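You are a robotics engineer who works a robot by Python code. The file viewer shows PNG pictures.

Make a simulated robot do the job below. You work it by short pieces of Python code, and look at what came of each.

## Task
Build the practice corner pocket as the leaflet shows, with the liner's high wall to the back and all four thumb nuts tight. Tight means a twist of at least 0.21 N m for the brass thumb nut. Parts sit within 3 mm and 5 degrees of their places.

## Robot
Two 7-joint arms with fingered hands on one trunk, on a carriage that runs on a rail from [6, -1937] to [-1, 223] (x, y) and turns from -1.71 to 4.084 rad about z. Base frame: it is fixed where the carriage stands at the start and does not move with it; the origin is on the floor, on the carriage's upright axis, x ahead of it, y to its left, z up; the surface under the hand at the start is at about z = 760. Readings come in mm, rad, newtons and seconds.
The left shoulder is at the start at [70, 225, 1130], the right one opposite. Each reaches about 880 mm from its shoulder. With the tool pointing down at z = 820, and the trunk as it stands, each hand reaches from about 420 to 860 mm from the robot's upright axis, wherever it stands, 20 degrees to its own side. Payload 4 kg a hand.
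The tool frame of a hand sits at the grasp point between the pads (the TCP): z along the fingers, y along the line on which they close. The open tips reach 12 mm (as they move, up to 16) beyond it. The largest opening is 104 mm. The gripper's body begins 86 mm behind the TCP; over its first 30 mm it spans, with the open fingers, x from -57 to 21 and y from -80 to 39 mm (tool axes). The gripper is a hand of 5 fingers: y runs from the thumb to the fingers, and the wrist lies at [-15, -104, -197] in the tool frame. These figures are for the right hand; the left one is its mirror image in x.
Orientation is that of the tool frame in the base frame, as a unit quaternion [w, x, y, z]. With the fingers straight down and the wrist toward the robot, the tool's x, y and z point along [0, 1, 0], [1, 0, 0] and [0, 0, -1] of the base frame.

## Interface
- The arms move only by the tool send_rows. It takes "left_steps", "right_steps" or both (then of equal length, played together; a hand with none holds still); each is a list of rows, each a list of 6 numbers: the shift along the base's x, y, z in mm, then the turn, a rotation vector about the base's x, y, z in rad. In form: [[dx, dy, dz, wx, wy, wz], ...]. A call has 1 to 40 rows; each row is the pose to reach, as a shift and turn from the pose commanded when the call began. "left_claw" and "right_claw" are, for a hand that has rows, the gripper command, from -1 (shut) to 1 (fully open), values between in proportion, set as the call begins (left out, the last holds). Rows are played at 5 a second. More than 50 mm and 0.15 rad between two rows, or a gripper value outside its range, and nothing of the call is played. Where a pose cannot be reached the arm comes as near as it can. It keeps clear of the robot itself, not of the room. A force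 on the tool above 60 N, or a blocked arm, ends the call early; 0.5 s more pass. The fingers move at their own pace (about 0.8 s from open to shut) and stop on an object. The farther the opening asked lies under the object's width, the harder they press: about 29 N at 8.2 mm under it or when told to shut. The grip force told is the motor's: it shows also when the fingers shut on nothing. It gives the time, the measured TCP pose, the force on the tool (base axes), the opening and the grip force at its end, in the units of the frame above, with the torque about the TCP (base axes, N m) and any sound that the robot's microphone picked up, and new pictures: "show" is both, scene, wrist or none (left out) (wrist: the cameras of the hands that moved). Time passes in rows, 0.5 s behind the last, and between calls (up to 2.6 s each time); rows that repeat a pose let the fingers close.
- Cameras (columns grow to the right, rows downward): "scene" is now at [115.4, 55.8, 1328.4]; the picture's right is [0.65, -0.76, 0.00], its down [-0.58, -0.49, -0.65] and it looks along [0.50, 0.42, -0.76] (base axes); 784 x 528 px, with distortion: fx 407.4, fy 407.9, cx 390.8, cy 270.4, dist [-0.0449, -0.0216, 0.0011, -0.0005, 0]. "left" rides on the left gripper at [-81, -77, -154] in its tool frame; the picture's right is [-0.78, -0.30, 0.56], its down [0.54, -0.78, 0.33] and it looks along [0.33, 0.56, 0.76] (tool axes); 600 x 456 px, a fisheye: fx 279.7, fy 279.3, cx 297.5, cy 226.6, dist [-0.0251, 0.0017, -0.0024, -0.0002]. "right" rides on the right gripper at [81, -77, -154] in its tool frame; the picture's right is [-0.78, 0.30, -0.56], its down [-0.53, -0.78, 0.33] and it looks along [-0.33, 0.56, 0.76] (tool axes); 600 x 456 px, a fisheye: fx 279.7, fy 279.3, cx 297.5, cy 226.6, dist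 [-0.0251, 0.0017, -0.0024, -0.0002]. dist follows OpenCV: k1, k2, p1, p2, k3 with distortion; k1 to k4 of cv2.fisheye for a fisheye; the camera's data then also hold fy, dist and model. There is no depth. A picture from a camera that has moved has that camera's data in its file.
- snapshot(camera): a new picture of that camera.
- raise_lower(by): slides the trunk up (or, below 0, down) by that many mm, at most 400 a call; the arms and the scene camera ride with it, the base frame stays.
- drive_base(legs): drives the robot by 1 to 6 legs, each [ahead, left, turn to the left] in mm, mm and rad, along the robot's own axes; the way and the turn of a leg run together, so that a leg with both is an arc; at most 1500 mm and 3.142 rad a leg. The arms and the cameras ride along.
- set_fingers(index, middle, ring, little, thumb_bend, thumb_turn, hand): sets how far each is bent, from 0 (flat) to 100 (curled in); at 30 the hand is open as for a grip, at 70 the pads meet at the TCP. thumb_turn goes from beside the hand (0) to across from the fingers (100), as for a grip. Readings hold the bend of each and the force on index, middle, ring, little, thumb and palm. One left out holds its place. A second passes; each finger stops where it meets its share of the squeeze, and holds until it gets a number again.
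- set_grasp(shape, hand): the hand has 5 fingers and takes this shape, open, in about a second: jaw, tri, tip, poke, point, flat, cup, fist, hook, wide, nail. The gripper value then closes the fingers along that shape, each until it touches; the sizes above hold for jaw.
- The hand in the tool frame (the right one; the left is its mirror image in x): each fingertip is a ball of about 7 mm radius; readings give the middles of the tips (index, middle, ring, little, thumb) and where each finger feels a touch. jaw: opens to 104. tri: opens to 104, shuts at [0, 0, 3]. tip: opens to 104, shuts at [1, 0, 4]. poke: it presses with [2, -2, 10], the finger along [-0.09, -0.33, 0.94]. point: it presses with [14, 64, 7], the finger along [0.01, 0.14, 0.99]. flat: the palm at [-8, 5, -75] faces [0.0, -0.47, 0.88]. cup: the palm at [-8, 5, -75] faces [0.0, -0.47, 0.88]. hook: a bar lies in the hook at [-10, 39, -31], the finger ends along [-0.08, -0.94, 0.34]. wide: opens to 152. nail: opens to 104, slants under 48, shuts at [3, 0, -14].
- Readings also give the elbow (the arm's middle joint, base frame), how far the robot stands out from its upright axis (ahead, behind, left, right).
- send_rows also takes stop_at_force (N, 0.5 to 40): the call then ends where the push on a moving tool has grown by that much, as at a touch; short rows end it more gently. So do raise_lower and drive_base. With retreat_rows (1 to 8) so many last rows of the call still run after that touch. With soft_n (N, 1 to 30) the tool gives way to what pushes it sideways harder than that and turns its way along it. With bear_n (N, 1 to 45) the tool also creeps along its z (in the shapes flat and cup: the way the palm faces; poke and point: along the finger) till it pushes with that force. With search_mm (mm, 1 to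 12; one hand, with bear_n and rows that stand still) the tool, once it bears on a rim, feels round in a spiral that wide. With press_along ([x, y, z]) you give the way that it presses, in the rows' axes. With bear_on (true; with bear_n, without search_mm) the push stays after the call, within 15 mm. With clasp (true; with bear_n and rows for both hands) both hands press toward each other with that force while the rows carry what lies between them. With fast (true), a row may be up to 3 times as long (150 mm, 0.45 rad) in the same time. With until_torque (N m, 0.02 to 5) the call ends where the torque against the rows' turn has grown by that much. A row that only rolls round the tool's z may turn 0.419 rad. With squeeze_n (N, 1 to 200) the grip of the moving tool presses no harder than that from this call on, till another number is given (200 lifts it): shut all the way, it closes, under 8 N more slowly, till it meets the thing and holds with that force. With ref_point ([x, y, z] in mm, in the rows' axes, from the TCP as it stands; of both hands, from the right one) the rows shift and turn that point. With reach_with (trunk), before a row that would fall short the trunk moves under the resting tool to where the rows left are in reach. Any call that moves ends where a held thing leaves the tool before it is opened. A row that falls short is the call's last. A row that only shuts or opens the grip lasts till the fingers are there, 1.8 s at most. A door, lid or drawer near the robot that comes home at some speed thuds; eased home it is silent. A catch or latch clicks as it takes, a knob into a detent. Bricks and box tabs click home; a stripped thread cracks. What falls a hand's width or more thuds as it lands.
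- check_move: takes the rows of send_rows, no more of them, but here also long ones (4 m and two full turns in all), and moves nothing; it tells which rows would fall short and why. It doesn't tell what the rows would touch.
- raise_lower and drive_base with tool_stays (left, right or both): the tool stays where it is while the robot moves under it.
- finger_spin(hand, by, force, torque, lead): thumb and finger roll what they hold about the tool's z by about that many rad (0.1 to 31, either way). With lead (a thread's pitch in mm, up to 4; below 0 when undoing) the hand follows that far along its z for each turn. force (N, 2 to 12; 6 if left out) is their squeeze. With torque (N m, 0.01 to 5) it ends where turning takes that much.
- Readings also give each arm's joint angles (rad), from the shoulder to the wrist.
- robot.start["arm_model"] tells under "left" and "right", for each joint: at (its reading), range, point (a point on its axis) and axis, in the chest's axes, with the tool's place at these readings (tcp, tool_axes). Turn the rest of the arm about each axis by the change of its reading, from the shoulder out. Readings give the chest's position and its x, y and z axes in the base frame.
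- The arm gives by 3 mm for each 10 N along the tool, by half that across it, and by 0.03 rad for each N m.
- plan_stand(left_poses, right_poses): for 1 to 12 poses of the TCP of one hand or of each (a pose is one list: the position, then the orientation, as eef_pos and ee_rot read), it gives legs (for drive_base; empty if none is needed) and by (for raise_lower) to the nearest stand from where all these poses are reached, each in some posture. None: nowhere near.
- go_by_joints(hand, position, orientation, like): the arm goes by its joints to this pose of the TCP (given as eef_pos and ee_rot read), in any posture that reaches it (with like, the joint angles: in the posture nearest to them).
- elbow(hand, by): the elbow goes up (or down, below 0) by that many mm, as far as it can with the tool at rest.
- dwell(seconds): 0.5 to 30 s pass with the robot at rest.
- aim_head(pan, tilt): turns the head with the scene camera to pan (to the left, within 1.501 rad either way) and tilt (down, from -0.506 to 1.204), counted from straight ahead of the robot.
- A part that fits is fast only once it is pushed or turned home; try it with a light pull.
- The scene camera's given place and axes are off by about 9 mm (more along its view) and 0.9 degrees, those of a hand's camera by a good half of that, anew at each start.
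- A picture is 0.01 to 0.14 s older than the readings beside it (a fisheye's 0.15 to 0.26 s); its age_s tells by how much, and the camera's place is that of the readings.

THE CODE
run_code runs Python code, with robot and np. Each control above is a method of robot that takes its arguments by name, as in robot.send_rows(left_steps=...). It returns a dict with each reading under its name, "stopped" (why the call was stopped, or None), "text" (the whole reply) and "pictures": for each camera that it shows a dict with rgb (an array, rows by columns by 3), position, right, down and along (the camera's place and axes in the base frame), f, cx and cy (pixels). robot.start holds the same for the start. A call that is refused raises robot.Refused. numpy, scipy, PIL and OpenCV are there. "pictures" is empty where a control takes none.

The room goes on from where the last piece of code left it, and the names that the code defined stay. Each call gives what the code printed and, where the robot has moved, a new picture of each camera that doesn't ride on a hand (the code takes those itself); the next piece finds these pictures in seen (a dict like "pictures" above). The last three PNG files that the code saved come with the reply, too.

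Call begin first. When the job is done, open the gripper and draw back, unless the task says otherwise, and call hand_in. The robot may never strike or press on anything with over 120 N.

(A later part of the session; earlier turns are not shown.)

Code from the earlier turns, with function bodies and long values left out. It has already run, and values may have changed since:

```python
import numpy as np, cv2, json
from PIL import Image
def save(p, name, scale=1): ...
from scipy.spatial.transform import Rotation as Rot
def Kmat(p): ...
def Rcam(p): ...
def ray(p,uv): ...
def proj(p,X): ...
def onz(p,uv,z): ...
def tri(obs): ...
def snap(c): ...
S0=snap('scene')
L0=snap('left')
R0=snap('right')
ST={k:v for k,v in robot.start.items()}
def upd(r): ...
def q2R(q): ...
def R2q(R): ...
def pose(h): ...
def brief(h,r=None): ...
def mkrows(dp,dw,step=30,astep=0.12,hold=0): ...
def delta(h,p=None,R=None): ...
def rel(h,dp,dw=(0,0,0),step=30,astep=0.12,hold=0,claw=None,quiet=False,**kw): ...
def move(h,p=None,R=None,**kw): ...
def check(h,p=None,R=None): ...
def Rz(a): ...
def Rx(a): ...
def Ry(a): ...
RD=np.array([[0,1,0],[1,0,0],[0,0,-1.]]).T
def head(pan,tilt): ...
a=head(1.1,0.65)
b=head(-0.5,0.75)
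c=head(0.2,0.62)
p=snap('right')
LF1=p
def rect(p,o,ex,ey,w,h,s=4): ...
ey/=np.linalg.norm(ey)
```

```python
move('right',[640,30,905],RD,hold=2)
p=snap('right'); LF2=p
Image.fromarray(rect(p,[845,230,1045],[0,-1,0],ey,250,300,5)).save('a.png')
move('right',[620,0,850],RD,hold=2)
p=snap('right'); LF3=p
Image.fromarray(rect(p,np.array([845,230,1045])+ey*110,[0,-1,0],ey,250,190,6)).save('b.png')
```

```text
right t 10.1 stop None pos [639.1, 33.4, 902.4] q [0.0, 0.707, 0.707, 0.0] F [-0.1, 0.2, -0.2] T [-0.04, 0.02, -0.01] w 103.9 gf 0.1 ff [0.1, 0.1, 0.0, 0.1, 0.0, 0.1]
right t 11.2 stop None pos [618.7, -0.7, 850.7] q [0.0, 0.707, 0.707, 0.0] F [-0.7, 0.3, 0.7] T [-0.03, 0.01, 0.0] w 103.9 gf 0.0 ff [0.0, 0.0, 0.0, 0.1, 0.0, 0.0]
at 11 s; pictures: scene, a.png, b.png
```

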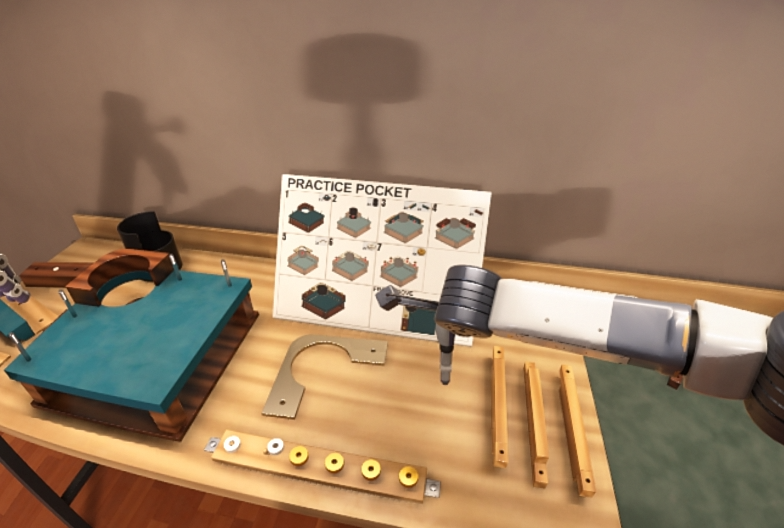

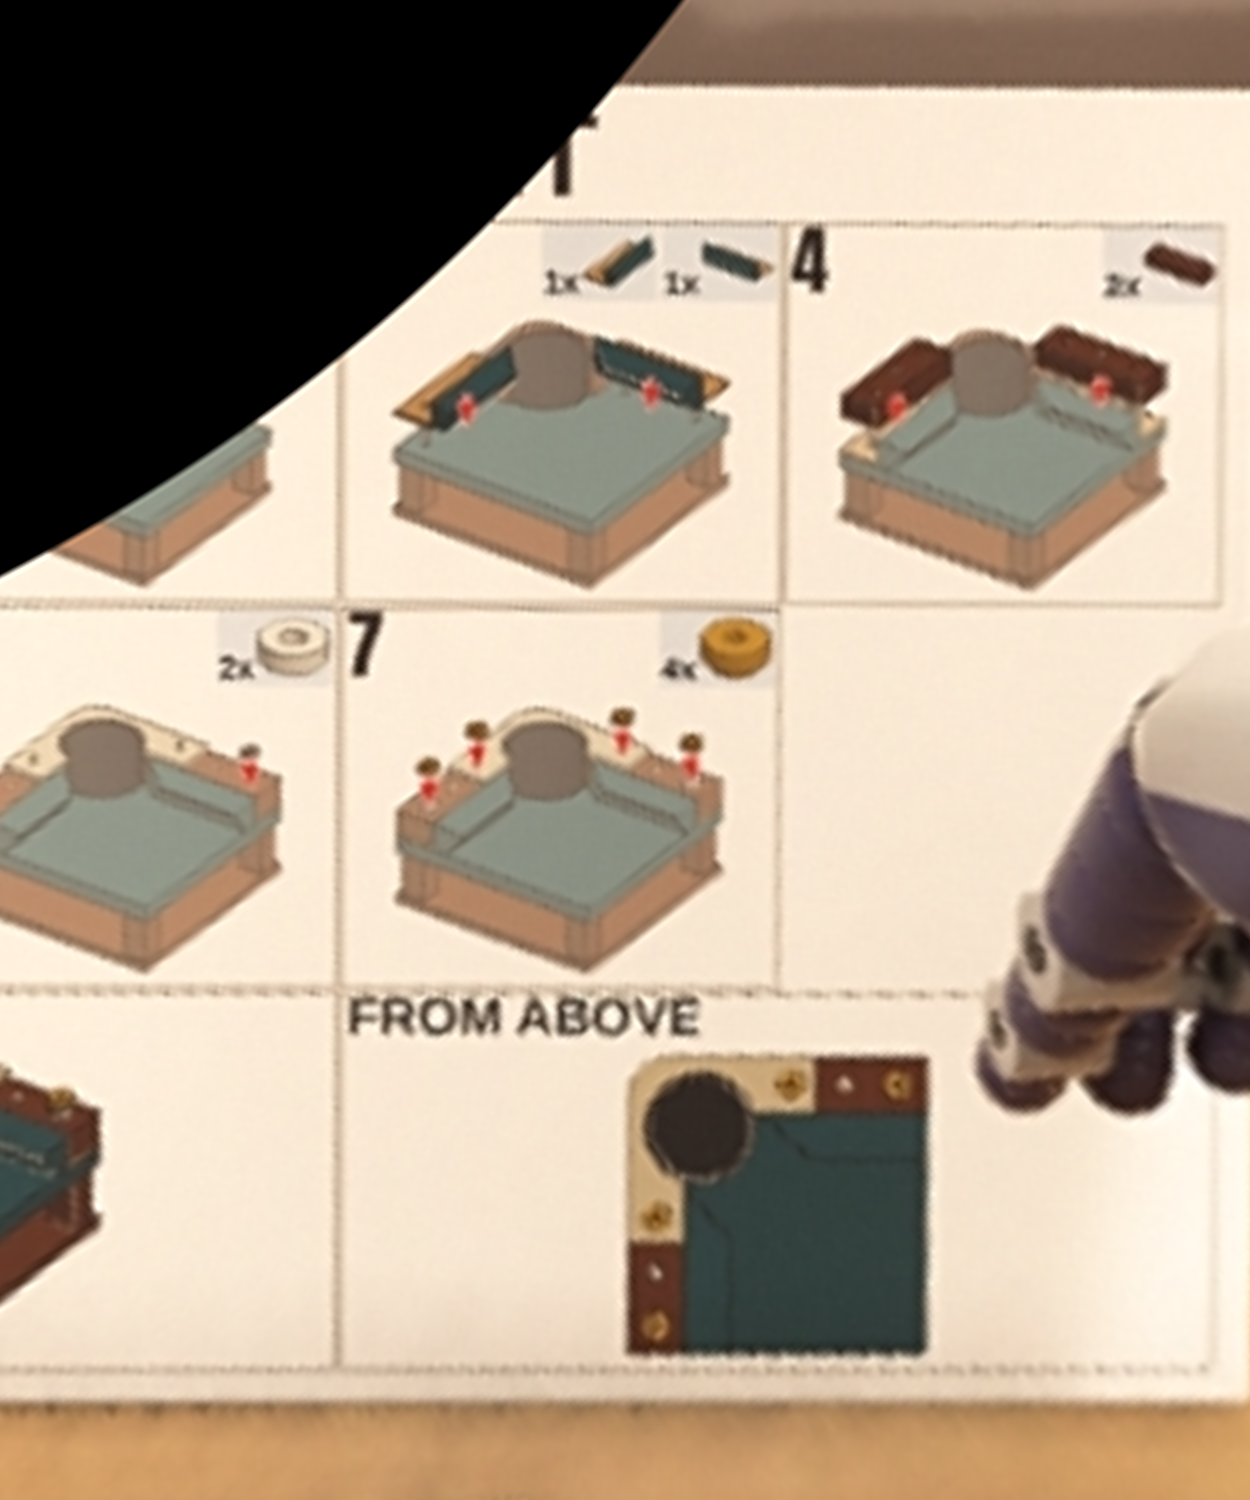

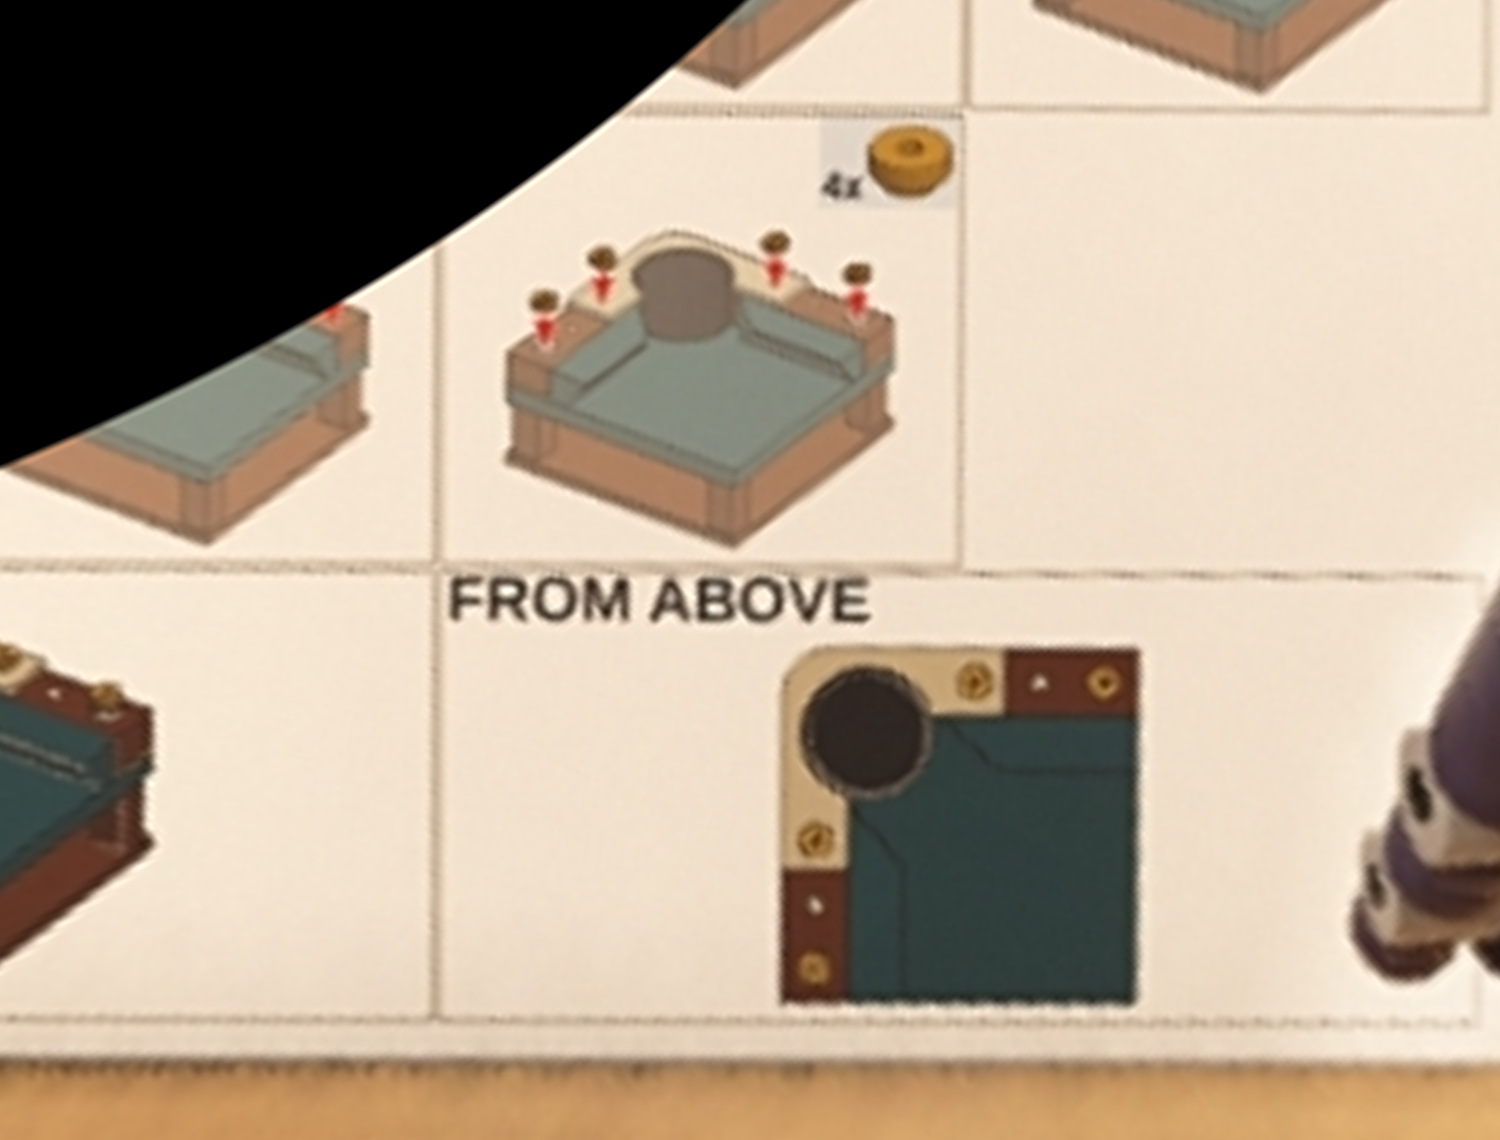

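```python
move('right',[560,-20,1080],RD,hold=1)
r=upd(robot.drive_base(legs=[[0,215,0]])); print(r['text'])
r=upd(robot.raise_lower(by=150)); print(r['text'])
a=head(0.85,0.85); save(a,'a.png',2); S1=a
L1=snap('left'); save(L1,'b.png',2)
```

```text
right t 13.5 stop None pos [562.0, -21.6, 1080.2] q [-0.001, 0.707, 0.707, 0.0] F [-0.3, -0.6, 0.4] T [0.02, -0.02, -0.03] w 103.9 gf 0.1 ff [0.0, 0.0, 0.1, 0.0, 0.1, 0.0]
time: 15.8
left_eef_pos: [328.2, 688.3, 1083.0]
left_ee_rot: [0.0, 0.706, 0.708, 0.0]
left_force: [-0.8, 0.2, 0.5]
left_ft_torque: [-0.02, -0.01, 0.03]
left_grip_width: 103.4
left_gripper_force: 0.1
left_shape: jaw
left_bend: [30.0, 30.0, 30.0, 30.0, 30.0, 97.0]
left_finger forces: [0.0, 0.0, 0.1, 0.0, 0.0, 0.1]
left_fingertips: [[-6.5, 57.9, 3.1], [10.6, 59.7, 4.3], [28.3, 60.0, 0.3], [43.6, 57.5, -18.8], [-0.2, -59.4, 2.4]]
left_joint angles: [-0.503, 1.183, 1.344, 2.176, 1.536, -1.796, 0.23]
left_elbow: [18.3, 755.6, 1040.4]
right_eef_pos: [560.5, 187.0, 1081.2]
right_ee_rot: [0.0, 0.707, 0.707, 0.0]
right_force: [0.0, -0.8, -0.3]
right_ft_torque: [0.02, -0.02, -0.01]
right_grip_width: 103.9
right_gripper_force: 0.1
right_shape: jaw
right_bend: [30.0, 30.0, 30.0, 30.0, 30.0, 97.0]
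right_finger forces: [0.0, 0.0, 0.0, 0.0, 0.0, 0.0]
right_fingertips: [[6.2, 58.2, 2.8], [-10.9, 58.4, 4.1], [-27.7, 58.9, -0.6], [-44.1, 56.6, -18.2], [0.1, -59.2, 1.6]]
right_joint angles: [1.836, 0.41, -1.471, 1.754, -1.922, 1.58, -1.819]
right_elbow: [379.3, -129.3, 1222.7]
trunk travel left (down, up): [-632.0, 308.0]
robot x, y, heading: [-1.1, 206.4, 0.005]
stands out: [638.0, 228.0, 608.0, 2366.0]
chest position: [-1.1, 207.4, 1136.8]
chest axes: [[1.0, 0.0017, 0.0002], [-0.0017, 1.0, 0.0007], [-0.0002, -0.0007, 1.0]]
head pan, tilt: [0.201, 0.618]
time: 18.3
left_eef_pos: [328.6, 689.0, 1231.8]
left_ee_rot: [0.0, 0.706, 0.708, 0.0]
left_force: [-0.7, -0.7, 0.1]
left_ft_torque: [-0.01, -0.01, -0.01]
left_grip_width: 103.4
left_gripper_force: 0.0
left_shape: jaw
left_bend: [30.0, 30.0, 30.0, 30.0, 30.0, 97.0]
left_finger forces: [0.0, 0.0, 0.0, 0.0, 0.0, 0.1]
left_fingertips: [[-6.5, 57.9, 3.1], [10.6, 59.7, 4.3], [28.3, 60.0, 0.3], [43.6, 57.5, -18.8], [-0.2, -59.4, 2.4]]
left_joint angles: [-0.504, 1.183, 1.344, 2.175, 1.536, -1.796, 0.23]
left_elbow: [19.5, 755.5, 1185.1]
right_eef_pos: [562.2, 186.9, 1228.5]
right_ee_rot: [-0.001, 0.707, 0.707, 0.0]
right_force: [0.8, 0.3, 0.1]
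right_ft_torque: [0.02, 0.0, 0.05]
right_grip_width: 103.9
right_gripper_force: 0.1
right_shape: jaw
right_bend: [30.0, 30.0, 30.0, 30.0, 30.0, 97.0]
right_finger forces: [0.1, 0.0, 0.0, 0.0, 0.0, 0.1]
right_fingertips: [[6.2, 58.2, 2.8], [-10.9, 58.4, 4.1], [-27.7, 58.9, -0.6], [-44.1, 56.6, -18.2], [0.1, -59.2, 1.6]]
right_joint angles: [1.834, 0.412, -1.471, 1.754, -1.923, 1.58, -1.817]
right_elbow: [379.2, -131.2, 1373.0]
trunk travel left (down, up): [-782.0, 158.0]
robot x, y, heading: [-1.1, 206.5, 0.005]
stands out: [638.0, 228.0, 608.0, 2366.0]
chest position: [0.8, 208.7, 1286.3]
chest axes: [[1.0, 0.0017, -0.0003], [-0.0017, 1.0, -0.0001], [0.0003, 0.0001, 1.0]]
head pan, tilt: [0.201, 0.618]
at 20 s; pictures: scene, a.png, b.png
```

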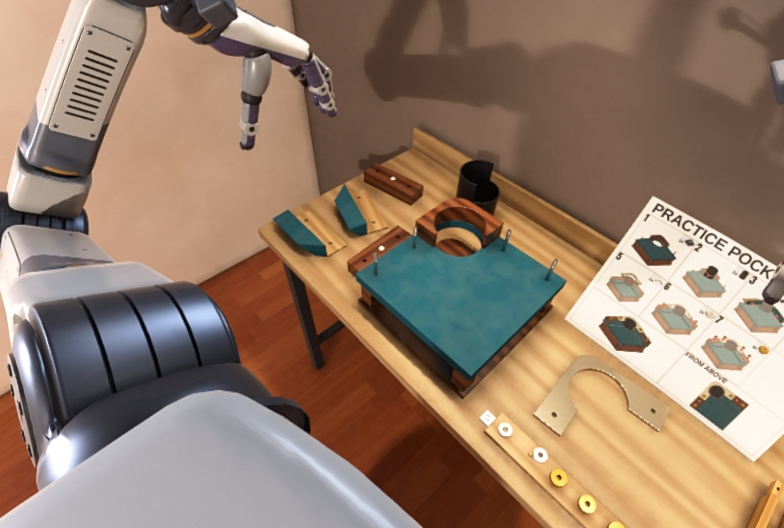

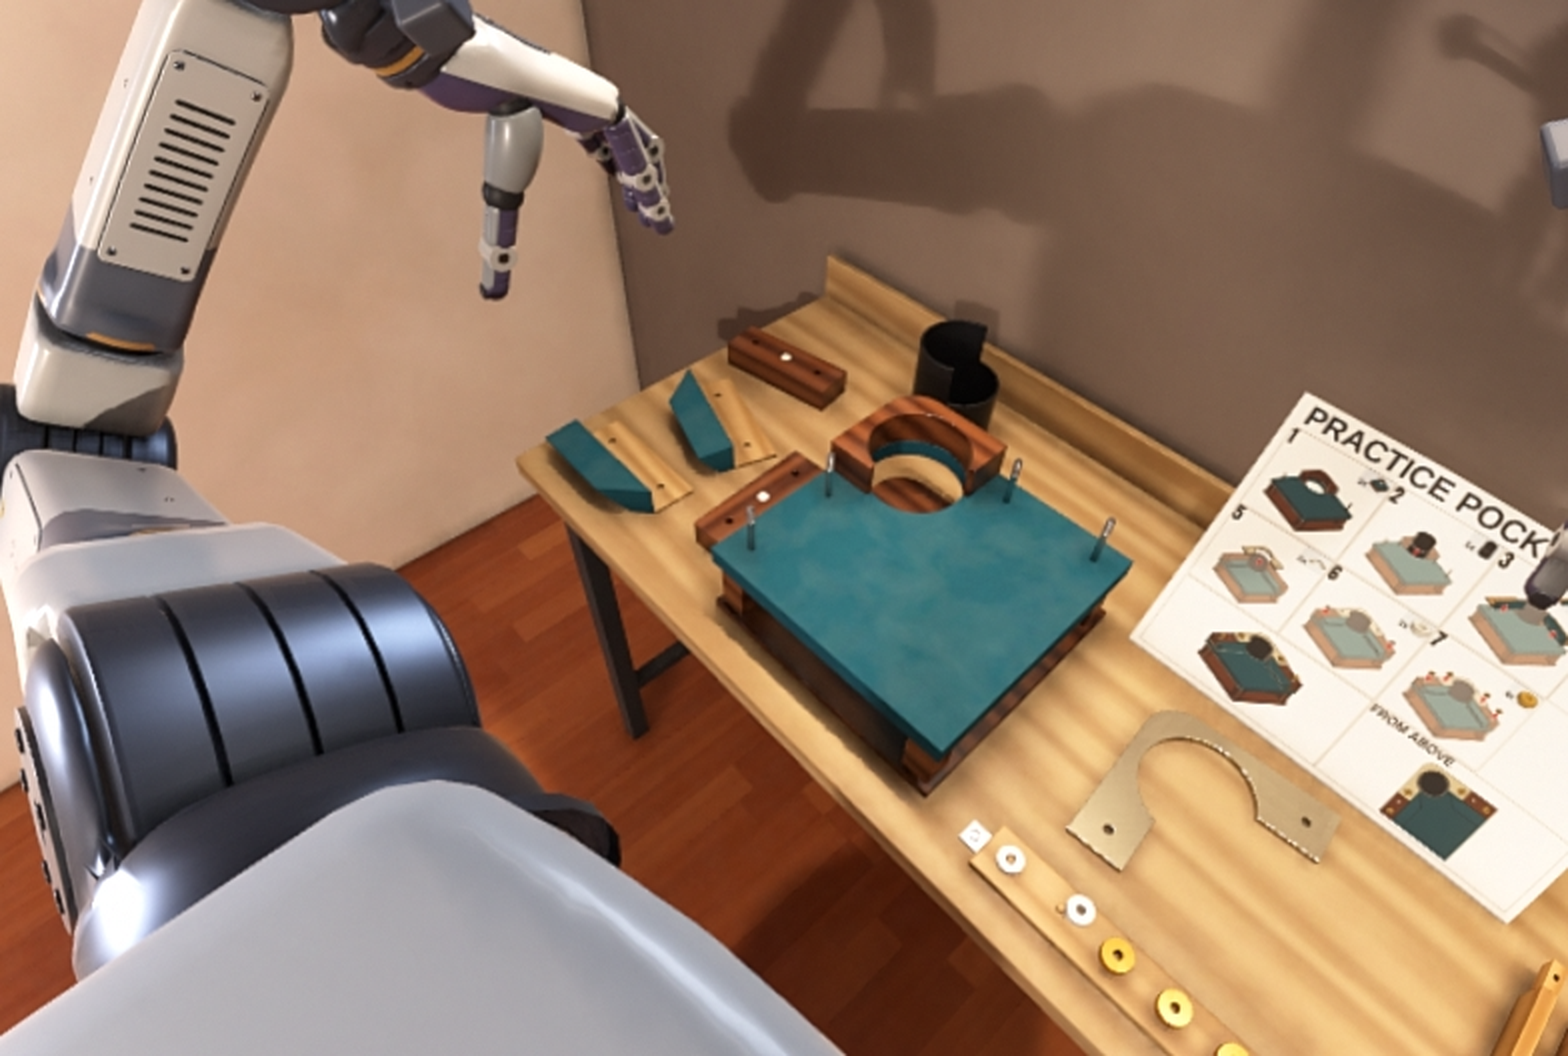

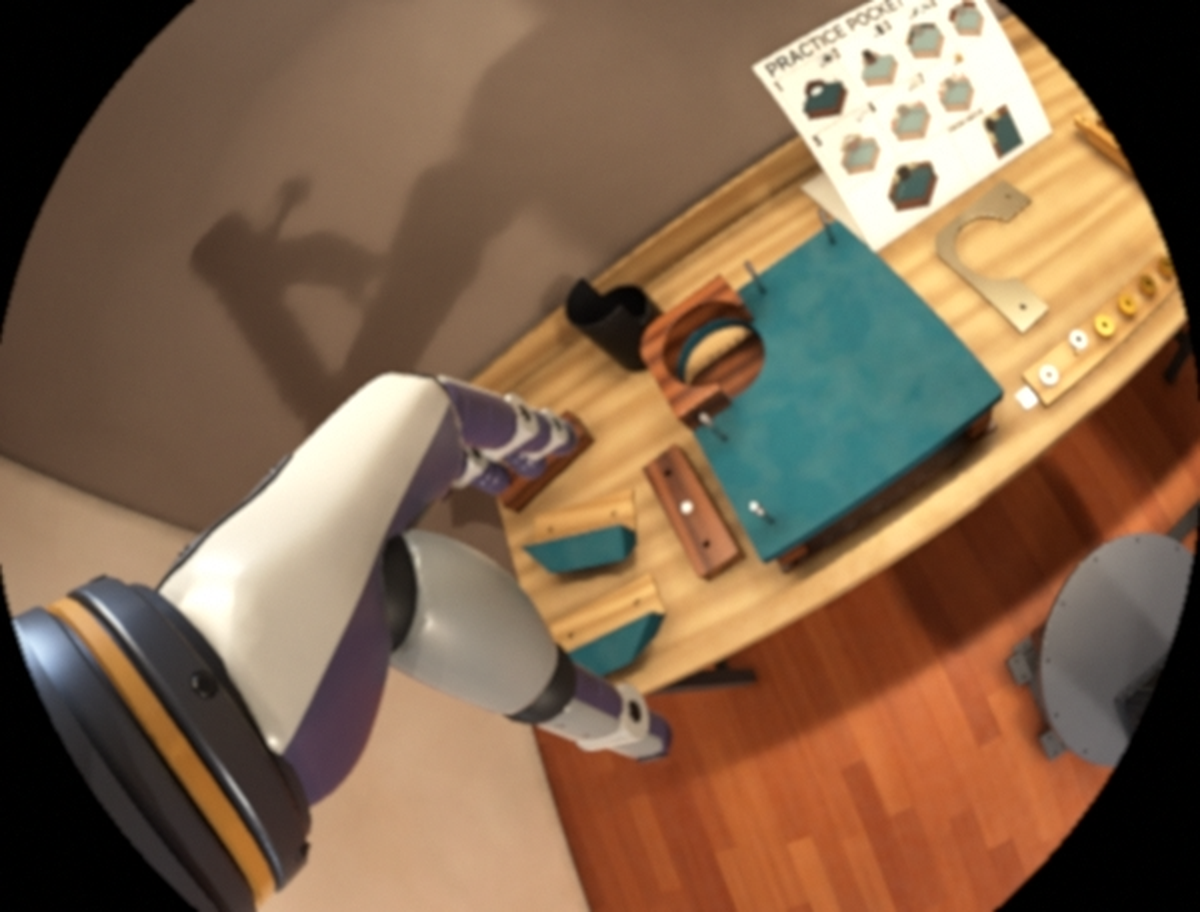

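```python
def T2(a,b): return np.array([a,b])/2-.25
for n,(s,l) in dict(railA_dot=((763,497),(686,507)),railA_h1=((729,521),(705,544)),railA_h2=((795,474),(667,471)),
   cB_h1=((717,395),(553,525)),cB_h2=((746,444),(614,513)),cA_h1=((613,440),(571,634)),cA_h2=((660,486),(637,602)),
   s1=((751,509),(754,506)),s2=((831,455),(703,417)),s3=((1018,461),(748,263)),s4=((1111,520),(821,212)),
   b1=((751,548),(773,522)),b2=((829,495),(725,440)),b3=((1007,501),(764,291)),b4=((1095,560),(833,243)),
   slate=((941,754),(1002,393)),slate2=((711,546),(762,560)),linertop=((987,326),(584,277)),ph1=((1108,829),(1023,307)),ph2=((1306,822),(1008,197))).items():
    print(n,tri([(S1,T2(*s)),(L1,T2(*l))]))
print(onz(S1,np.array([[786,357],[752,345],[820,373]])/2,797))
```

```text
railA_dot (array([519.527, 773.692, 828.011]), [[1.3, -0.8], [0.4, 1.4]])
railA_h1 (array([469.202, 772.135, 825.071]), [[1.4, -0.8], [0.4, 1.5]])
railA_h2 (array([570.571, 775.693, 831.118]), [[1.5, -1.1], [0.6, 1.6]])
cB_h1 (array([588.886, 943.121, 837.539]), [[1.6, -1.3], [0.7, 1.8]])
cB_h2 (array([569.966, 865.647, 816.523]), [[1.2, -0.8], [0.5, 1.3]])
cA_h1 (array([453.794, 981.901, 813.491]), [[1.7, -0.7], [0.3, 1.7]])
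cA_h2 (array([453.738, 883.473, 806.779]), [[1.7, -0.8], [0.3, 1.7]])
s1 (array([431.626, 684.529, 939.285]), [[1.5, -0.8], [0.5, 1.7]])
s2 (array([535.561, 687.289, 942.281]), [[1.1, -0.9], [0.5, 1.3]])
s3 (array([667.349, 560.985, 941.246]), [[0.6, -0.4], [0.2, 0.5]])
s4 (array([675.428, 456.899, 934.678]), [[0.5, -0.3], [0.1, 0.4]])
b1 (array([429.14 , 684.02 , 886.136]), [[1.4, -0.7], [0.4, 1.5]])
b2 (array([535.984, 688.307, 884.033]), [[0.6, -0.4], [0.2, 0.6]])
b3 (array([670.571, 561.49 , 882.996]), [[0.8, -0.6], [0.3, 0.8]])
b4 (array([678.504, 456.208, 875.471]), [[0.6, -0.4], [0.2, 0.6]])
slate (array([414.492, 420.886, 865.746]), [[1.7, -1.0], [0.5, 1.6]])
slate2 (array([400.369, 709.267, 889.224]), [[1.6, -0.8], [0.4, 1.8]])
linertop (array([834.306, 735.657, 931.07 ]), [[-0.3, 0.8], [-0.5, -0.6]])
ph1 (array([509.632, 292.608, 785.511]), [[1.3, -0.7], [0.3, 1.0]])
ph2 (array([652.262, 171.852, 782.195]), [[1.2, -0.7], [0.3, 0.8]])
[[ 737.933  984.986  797.   ]
 [ 720.295 1038.646  797.   ]
 [ 748.872  926.517  797.   ]]
at 20 s; pictures: none, as the robot has not moved
```

```python
PIC={'S0':S0,'S1':S1,'L0':L0,'L1':L1,'R0':R0,'LF1':LF1,'LF2':LF2,'LF3':LF3}
def still(h,n=2,**kw):
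    return upd(robot.send_rows(**{h+'_steps':[[0]*6]*n},**kw))
def shot(h,name,out=None,scale=2,wait=True):
    if wait and h!='scene': upd(robot.dwell(seconds=0.6))
    p=snap(h); PIC[name]=p
    if h!='scene': p['tcp']=pose(h)
    if out: save(p,out,scale)
    return p
r=upd(robot.raise_lower(by=-150))
check('left',[450,1000,1000],Rz(20)@RD)
check('left',[620,900,1000],Rz(20)@RD)
check('left',[720,800,1020],Rz(20)@RD)
```

```text
every row is in reach
left fingertips at the last pose, as now bent (base frame): [[506.0, 1015.0, 996.0], [501.0, 1031.0, 995.0], [496.0, 1048.0, 999.0], [488.0, 1061.0, 1018.0], [394.0, 981.0, 997.0]]
every row is in reach
left fingertips at the last pose, as now bent (base frame): [[676.0, 915.0, 996.0], [671.0, 931.0, 995.0], [666.0, 948.0, 999.0], [658.0, 961.0, 1018.0], [564.0, 881.0, 997.0]]
left hand would fall short: row 14 (row 14: joint 1 at its end (1 is at the shoulder); short by 4.0 mm and 0.0 rad; another posture of the arm reaches the last pose; with reach_with the robot looks for a place from which the rows are in reach)
left fingertips at the last pose, as now bent (base frame): [[776.0, 815.0, 1016.0], [771.0, 831.0, 1015.0], [766.0, 848.0, 1019.0], [758.0, 861.0, 1038.0], [664.0, 781.0, 1017.0]]
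at 22 s; pictures: scene
```

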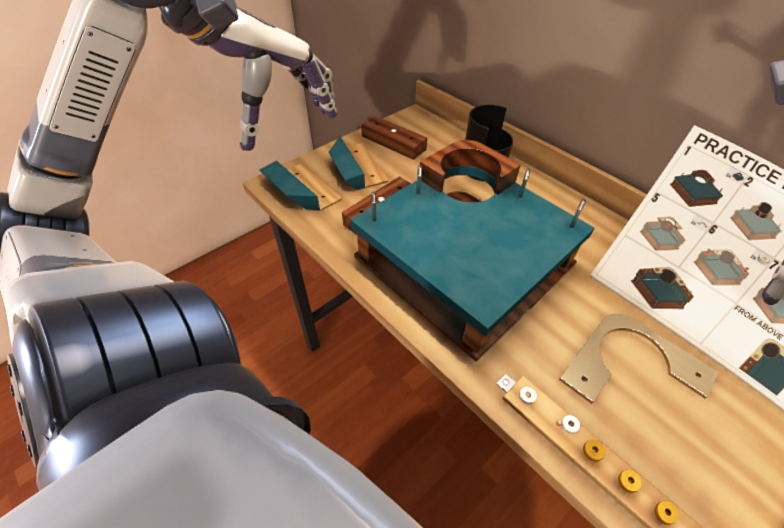

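```python
shot('scene','S2')
def arm(h): print('  elbow',ST[h+'_elbow'],'q',ST[h+'_joint angles'],'chest',ST['chest position'])
move('left',[420,1020,1020],Rz(30)@RD,hold=1); arm('left'); shot('left','L2','a.png')
move('left',[600,980,1000],Rz(45)@RD,hold=1); arm('left'); shot('left','L3','b.png')
move('left',[690,860,1020],Rz(20)@RD,hold=1); arm('left'); shot('left','L4','c.png')
```

```text
left t 25.1 stop None pos [416.5, 1021.4, 1018.7] q [0.001, 0.5, 0.866, 0.002] F [0.3, -0.6, 1.0] T [0.0, 0.03, -0.02] w 103.4 gf 0.0 ff [0.1, 0.0, 0.0, 0.0, 0.0, 0.1]
  elbow [86.8, 776.1, 1138.5] q [-0.565, 1.562, 0.881, 0.937, 1.468, -1.176, -0.15] chest [-1.1, 208.9, 1137.9]
left t 30.8 stop None pos [599.6, 977.1, 1001.0] q [0.0, 0.386, 0.923, 0.008] F [-0.5, 0.3, -0.1] T [0.02, -0.01, 0.0] w 103.4 gf 0.0 ff [0.0, 0.0, 0.0, 0.1, 0.1, 0.0]
  elbow [289.7, 684.4, 1180.0] q [-1.18, 2.307, 0.087, 0.286, 2.759, -0.904, 0.012] chest [-0.8, 208.7, 1111.7]
left t 31.7 stop None pos [599.5, 977.1, 1001.1] q [0.0, 0.386, 0.923, 0.008] F [0.1, -0.5, -0.2] T [0.01, -0.03, -0.02] w 103.4 gf 0.1 ff [0.0, 0.1, 0.0, 0.1, 0.0, 0.0]
  elbow [289.7, 684.4, 1180.0] q [-1.178, 2.307, 0.087, 0.29, 2.756, -0.902, 0.014] chest [-0.7, 208.7, 1111.6]
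at 32 s; pictures: scene, a.png, b.png, c.png
```

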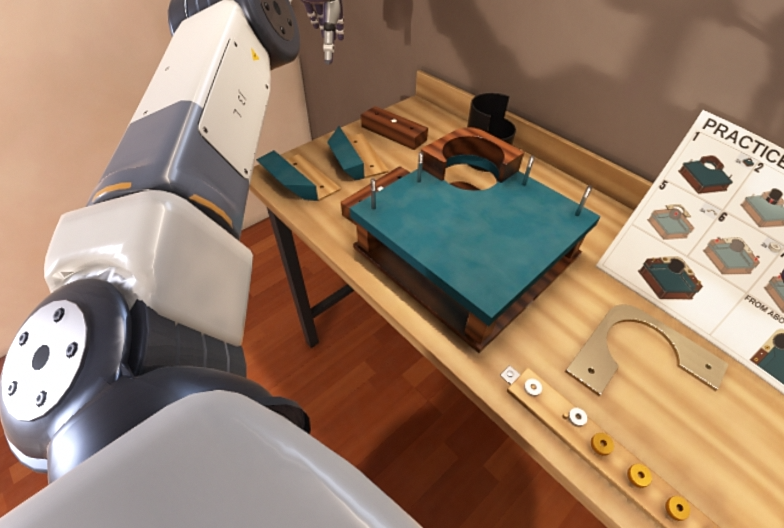

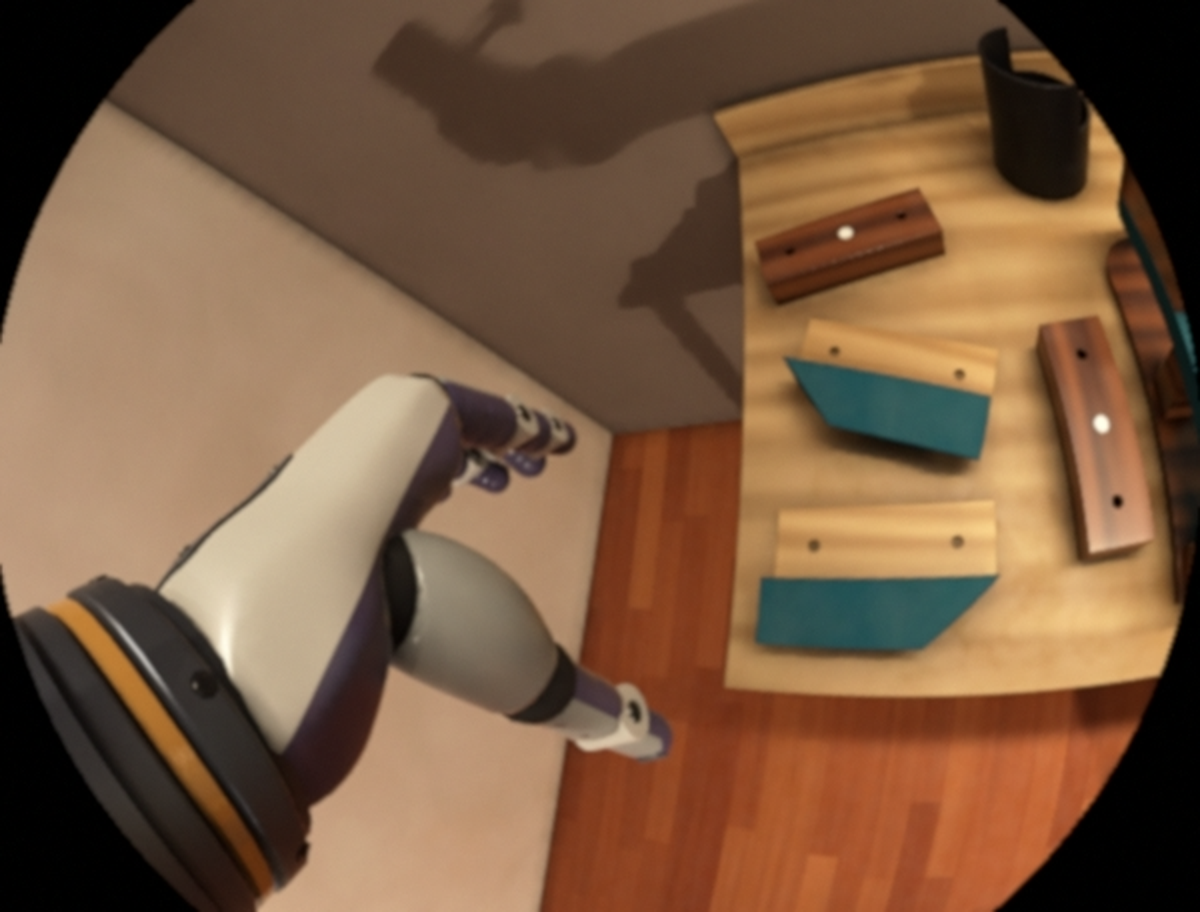

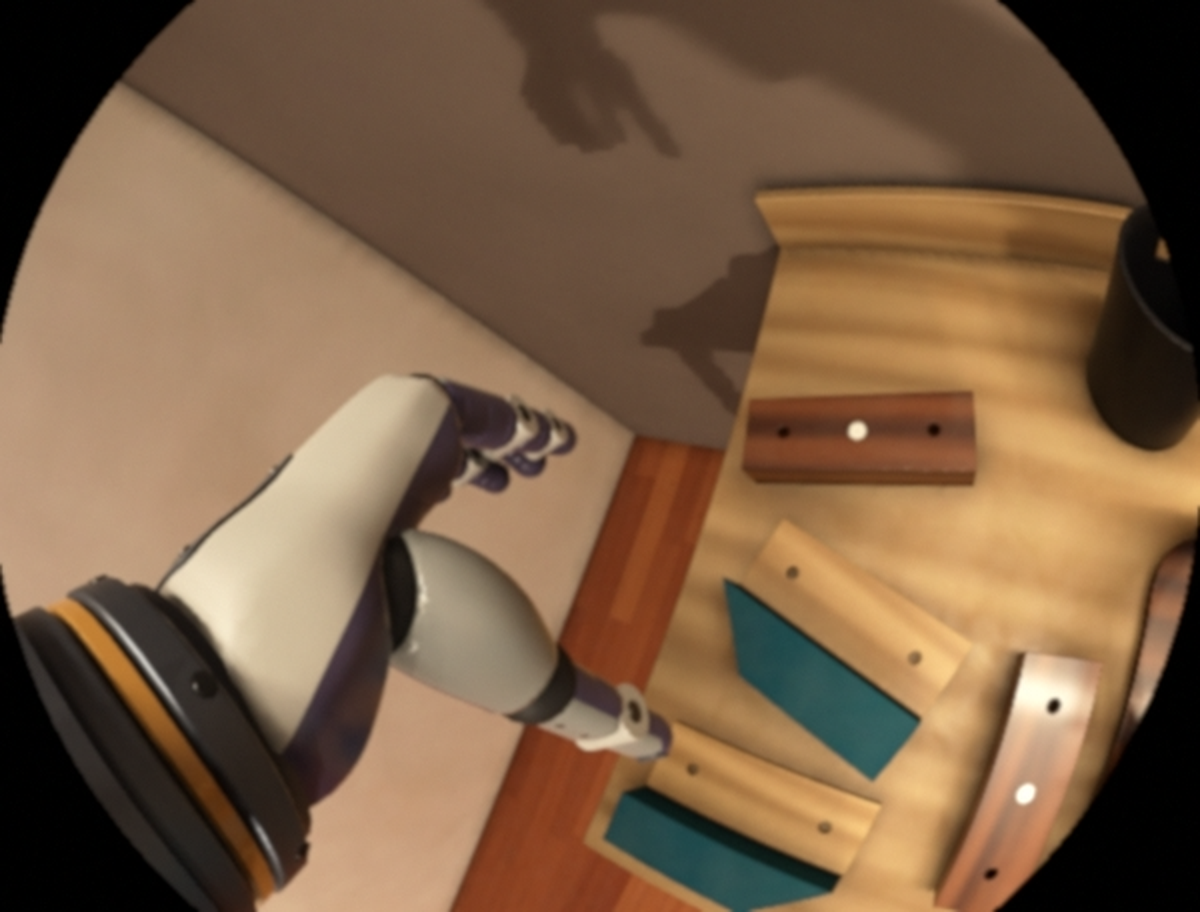

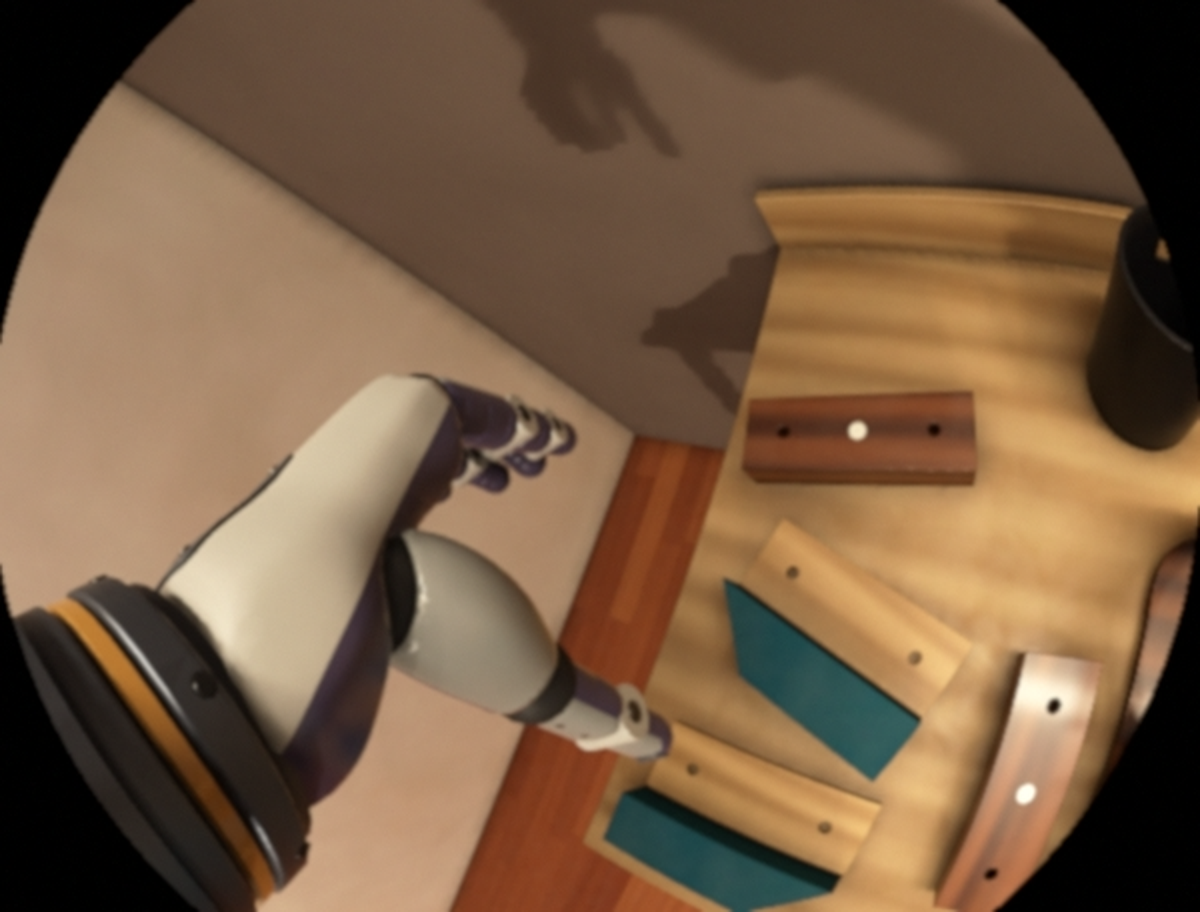

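```python
del PIC['L4']
print(ST['text'][:600])
AM=robot.start['arm_model']
def chest():
    return np.array(ST['chest position'],float), np.array(ST['chest axes'],float).T
def fk_c(h,q):
    m=AM[h]; R=np.eye(3); t=np.zeros(3); pts=[]; axs=[]
    for i in range(7):
        a=np.array(m['axis'][i]); a=a/np.linalg.norm(a); p=np.array(m['point'][i])
        pts.append(R@p+t); axs.append(R@a)
        Ri=Rot.from_rotvec(a*(q[i]-m['at'][i])).as_matrix()
        t=R@(p-Ri@p)+t; R=R@Ri
    return R@np.array(m['tcp'])+t, R@np.array(m['tool_axes']).T, np.array(pts), np.array(axs)
def fk(h,q,ch=None):
    c,C=ch or chest(); p,R,pts,axs=fk_c(h,q)
    return C@p+c, C@R, pts@C.T+c
for h in ['left','right']:
    p,R,pts=fk(h,ST[h+'_joint angles']); print(p,ST[h+'_eef_pos'],pts, ST[h+'_elbow'])
    print(np.linalg.norm(pts[3]-pts[1]),np.linalg.norm(pts[5]-pts[3]), R.T@(pts[5]-p))
def ik(h,p,R,q0,ch=None,it=60):
    c,C=ch or chest(); pc=C.T@(np.asarray(p,float)-c); Rc=C.T@R
    q=np.array(q0,float); rg=np.array(AM[h]['range'])
    for _ in range(it):
        pp,RR,pts,axs=fk_c(h,q)
        e=np.r_[(pc-pp)/300,Rot.from_matrix(Rc@RR.T).as_rotvec()]
        if np.linalg.norm(e)<1e-4: break
        J=np.r_[np.cross(axs,pp-pts).T/300,axs.T]
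        dq=J.T@np.linalg.solve(J@J.T+1e-3*np.eye(6),e)
        m=np.abs(dq).max()
        if m>0.4: dq*=0.4/m
        q=np.clip(q+dq,rg[:,0]+0.01,rg[:,1]-0.01)
    return q,np.linalg.norm(e)
def margin(h,q):
    rg=np.array(AM[h]['range']); return np.minimum(q-rg[:,0],rg[:,1]-q)
def iks(h,p,R,ch=None,n=40,seed=0):
    rs=np.random.RandomState(seed); rg=np.array(AM[h]['range']); out=[]
    for _ in range(n):
        q,e=ik(h,p,R,rs.uniform(rg[:,0],rg[:,1])*0.8+0.1*(rg[:,0]+rg[:,1]),ch)
        if e<1e-3: out.append((margin(h,q).min(),q,fk(h,q,ch)[2][3]))
    out.sort(key=lambda t:-t[0]); return out
for m,q,e in iks('left',[690,860,1020],Rz(20)@RD): print(round(m,2),q,e)
```

```text
time: 32.3
left_eef_pos: [599.6, 977.1, 1001.1]
left_ee_rot: [0.0, 0.386, 0.923, 0.008]
left_force: [-0.4, 0.3, 0.2]
left_mean force: [-0.08, -0.01, 0.17]
left_ft_torque: [-0.02, 0.03, -0.02]
left_grip_width: 103.4
left_gripper_force: 0.0
left_shape: jaw
left_bend: [30.0, 30.0, 30.0, 30.0, 30.0, 97.0]
left_finger forces: [0.1, 0.0, 0.0, 0.1, 0.0, 0.1]
left_fingertips: [[-6.5, 57.9, 3.1], [10.6, 59.7, 4.3], [28.3, 60.0, 0.3], [43.6, 57.5, -18.8], [-0.2, -59.4, 2.4]]
left_joint angles: [-1.178, 2.307, 0.087, 0.29, 2.756, -0.902, 0.014]
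left_elbow: [289.7, 684.4, 1180.0]
right_eef_pos: [561.6, 18
[ 599.486  977.914 1000.696] [599.6, 977.1, 1001.1] [[  69.037  363.819 1111.6  ]
 [  68.918  433.819 1111.6  ]
 [ 132.062  509.549 1137.837]
 [ 288.216  684.978 1181.098]
 [ 356.966  761.449 1198.765]
 [ 513.53   912.549 1196.585]
 [ 537.309  936.389 1153.122]] [289.7, 684.4, 1180.0]
340.5916082877293 320.6160392746529 [  14.954 -104.489 -197.21 ]
[ 561.225  187.224 1080.974] [561.6, 187.8, 1079.8] [[  69.563   53.819 1111.6  ]
 [  69.682  -16.181 1111.6  ]
 [ 158.002  -56.197 1143.278]
 [ 370.886 -131.289 1221.213]
 [ 410.766  -37.65  1244.017]
 [ 456.969  172.248 1278.299]
 [ 490.059  172.243 1234.391]] [371.1, -131.5, 1218.2]
340.5710177931592 320.6298042462341 [ -14.976 -104.457 -197.219]
at 32 s; pictures: none, as the robot has not moved
```

```python
KEYS=set(robot.start.keys())|{'left_mean force','right_mean force'}
def extra(r):
    ls=[l for l in r['text'].split('\n') if l.split(':')[0] not in KEYS]
    if ls: print('  >>',' | '.join(ls))
def brief(h,r=None):
    r=r or ST
    print(h,'t',r['time'],'stop',r.get('stopped'),'pos',r[h+'_eef_pos'],'q',r[h+'_ee_rot'],'F',r[h+'_force'],'T',r[h+'_ft_torque'],'w',r[h+'_grip_width'],'gf',r[h+'_gripper_force'],'ff',r[h+'_finger forces'])
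    extra(r)
for m,q,e in iks('left',[560,800,1060],Rz(20)@RD): print(round(m,2),q,e)
check('left',[520,850,1060],Rz(40)@RD);
```

```text
0.53 [-0.34   2.036  0.259  1.358  1.821 -0.937  0.339] [ 138.974  735.501 1253.314]
0.52 [2.277 0.116 2.015 1.358 1.333 0.946 2.032] [ 329.766  491.344 1322.91 ]
0.5 [-0.323  2.069  0.199  1.358  1.871 -0.903  0.326] [ 139.695  730.644 1262.888]
0.49 [ 1.258  1.259 -0.668  1.359  1.121 -1.515  0.278] [ 183.73   753.803 1090.825]
0.48 [2.196 0.082 1.909 1.358 1.453 1.038 2.012] [ 346.315  480.91  1303.527]
0.45 [2.04  0.044 1.711 1.358 1.655 1.207 2.009] [ 372.293  469.077 1262.341]
0.42 [2.376 0.17  2.147 1.358 1.162 0.834 2.08 ] [ 307.024  508.245 1343.482]
0.42 [ 1.661  0.083  1.229  1.359 -1.02  -1.591 -1.005] [ 404.158  481.309 1148.489]
0.39 [ 1.637  0.092  1.199  1.359 -0.989 -1.613 -0.991] [ 404.488  484.012 1141.194]
0.38 [-0.771  1.824  1.002  1.358  1.484 -1.208  0.364] [ 146.881  758.854 1176.995]
0.37 [ 1.086  1.146 -0.34   1.359  0.96  -1.632  0.21 ] [ 206.509  741.111 1060.186]
0.37 [ 1.083  1.143 -0.332  1.359  0.956 -1.636  0.207] [ 207.217  740.654 1059.367]
0.37 [ 1.077  1.136 -0.318  1.359  0.946 -1.642  0.203] [ 208.611  739.752 1057.809]
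0.36 [ 1.606  0.105  1.158  1.359 -0.945 -1.643 -0.971] [ 404.579  488.073 1131.354]
0.36 [ 1.069  1.125 -0.296  1.359  0.932 -1.651  0.196] [ 210.739  738.344 1055.439]
0.35 [-0.298  2.216 -0.014  1.358  2.115 -0.76   0.239] [ 147.516  705.685 1301.109]
0.34 [ 1.058  1.107 -0.262  1.359  0.907 -1.667  0.184] [ 214.376  735.886 1051.598]
0.32 [ 1.043  1.079 -0.211  1.359  0.869 -1.691  0.165] [ 220.091  731.864 1045.885]
0.23 [ 2.485  1.295 -2.3    1.359 -1.611  1.168 -2.775] [ 144.265  756.984 1188.354]
0.21 [-0.377  1.987  0.36   1.359 -1.394  0.991 -2.788] [ 138.683  742.122 1238.425]
0.2 [ 1.888  1.348 -1.519  1.359 -1.798  1.33  -2.798] [ 157.942  761.152 1142.124]
0.2 [ 1.739  1.343 -1.33   1.359 -1.838  1.365 -2.807] [ 161.903  760.814 1132.367]
0.17 [ 1.019  0.874  0.078  1.359  0.578 -1.835 -0.002] [ 263.675  695.937 1014.822]
0.1 [ 1.272  0.353  0.691  1.359 -0.348 -1.906 -0.619] [ 374.018  563.697 1033.832]
0.08 [ 1.229  0.405  0.621  1.359 -0.242 -1.926 -0.549] [ 364.306  578.869 1023.802]
0.04 [-0.38   2.523 -0.368  1.359 -0.285  0.554  2.95 ] [ 187.166  636.978 1358.068]
0.01 [ 1.066  0.692  0.286  1.359 -2.852  1.918  2.954] [ 303.828  655.512 1003.564]
0.01 [1.248 0.381 0.652 1.358 2.852 1.918 2.562] [ 368.759  572.081 1028.047]
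0.01 [-0.379  2.522 -0.366  1.359  2.852 -0.554 -0.188] [ 186.867  637.409 1357.855]
0.01 [ 2.651  0.433  2.556  1.359 -2.804 -0.56  -0.612] [ 226.631  586.717 1371.892]
0.01 [-0.379  2.522 -0.366  1.359  2.852 -0.554 -0.188] [ 186.867  637.409 1357.855]
0.01 [-0.379  2.522 -0.366  1.359  2.852 -0.554 -0.188] [ 186.867  637.409 1357.855]
every row is in reach
left fingertips at the last pose, as now bent (base frame): [[571.0, 884.0, 1056.0], [560.0, 898.0, 1055.0], [550.0, 912.0, 1059.0], [538.0, 921.0, 1078.0], [477.0, 814.0, 1057.0]]
at 32 s; pictures: scene
```

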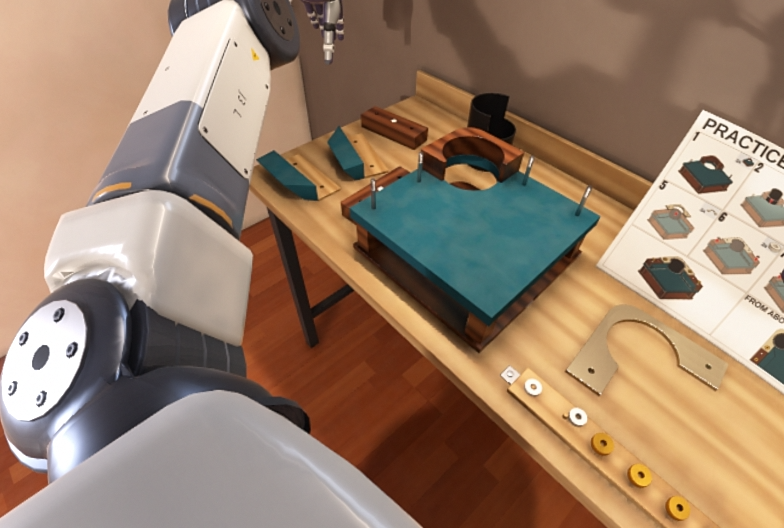

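```python
def gj(h,p,R,like=None):
    a=dict(hand=h,position=list(map(float,p)),orientation=list(map(float,R2q(R))))
    if like is not None: a['like']=list(map(float,like))
    r=upd(robot.go_by_joints(**a)); brief(h,r); arm(h); return r
move('left',[520,850,1080],Rz(40)@RD); arm('left')
gj('left',[560,830,1080],Rz(20)@RD,[1.7,1.3,-1.3,1.36,1.3,-1.35,0.3])
shot('left','L4','a.png');
```

```text
left t 34.1 stop None pos [519.5, 851.7, 1079.6] q [-0.001, 0.422, 0.907, 0.001] F [-0.4, -0.1, -0.2] T [0.03, 0.0, 0.01] w 103.4 gf 0.2 ff [0.1, 0.0, 0.1, 0.0, 0.1, 0.0]
  >> left joints allow a turn about the tool's z of: [1.396, -1.92]
  elbow [136.3, 680.5, 1335.0] q [-0.213, 2.353, -0.26, 1.367, 2.133, -0.745, 0.532] chest [-0.8, 208.8, 1111.5]
left t 38.5 stop None pos [559.5, 829.5, 1079.5] q [0.001, 0.574, 0.819, 0.001] F [-0.3, 0.4, -1.2] T [-0.01, -0.03, 0.01] w 103.4 gf 0.1 ff [0.0, 0.0, 0.1, 0.0, 0.0, 0.0]
  elbow [173.3, 758.9, 1129.5] q [1.611, 1.304, -1.098, 1.236, 1.255, -1.422, 0.211] chest [-0.7, 208.7, 1116.7]
at 39 s; pictures: scene, a.png
```

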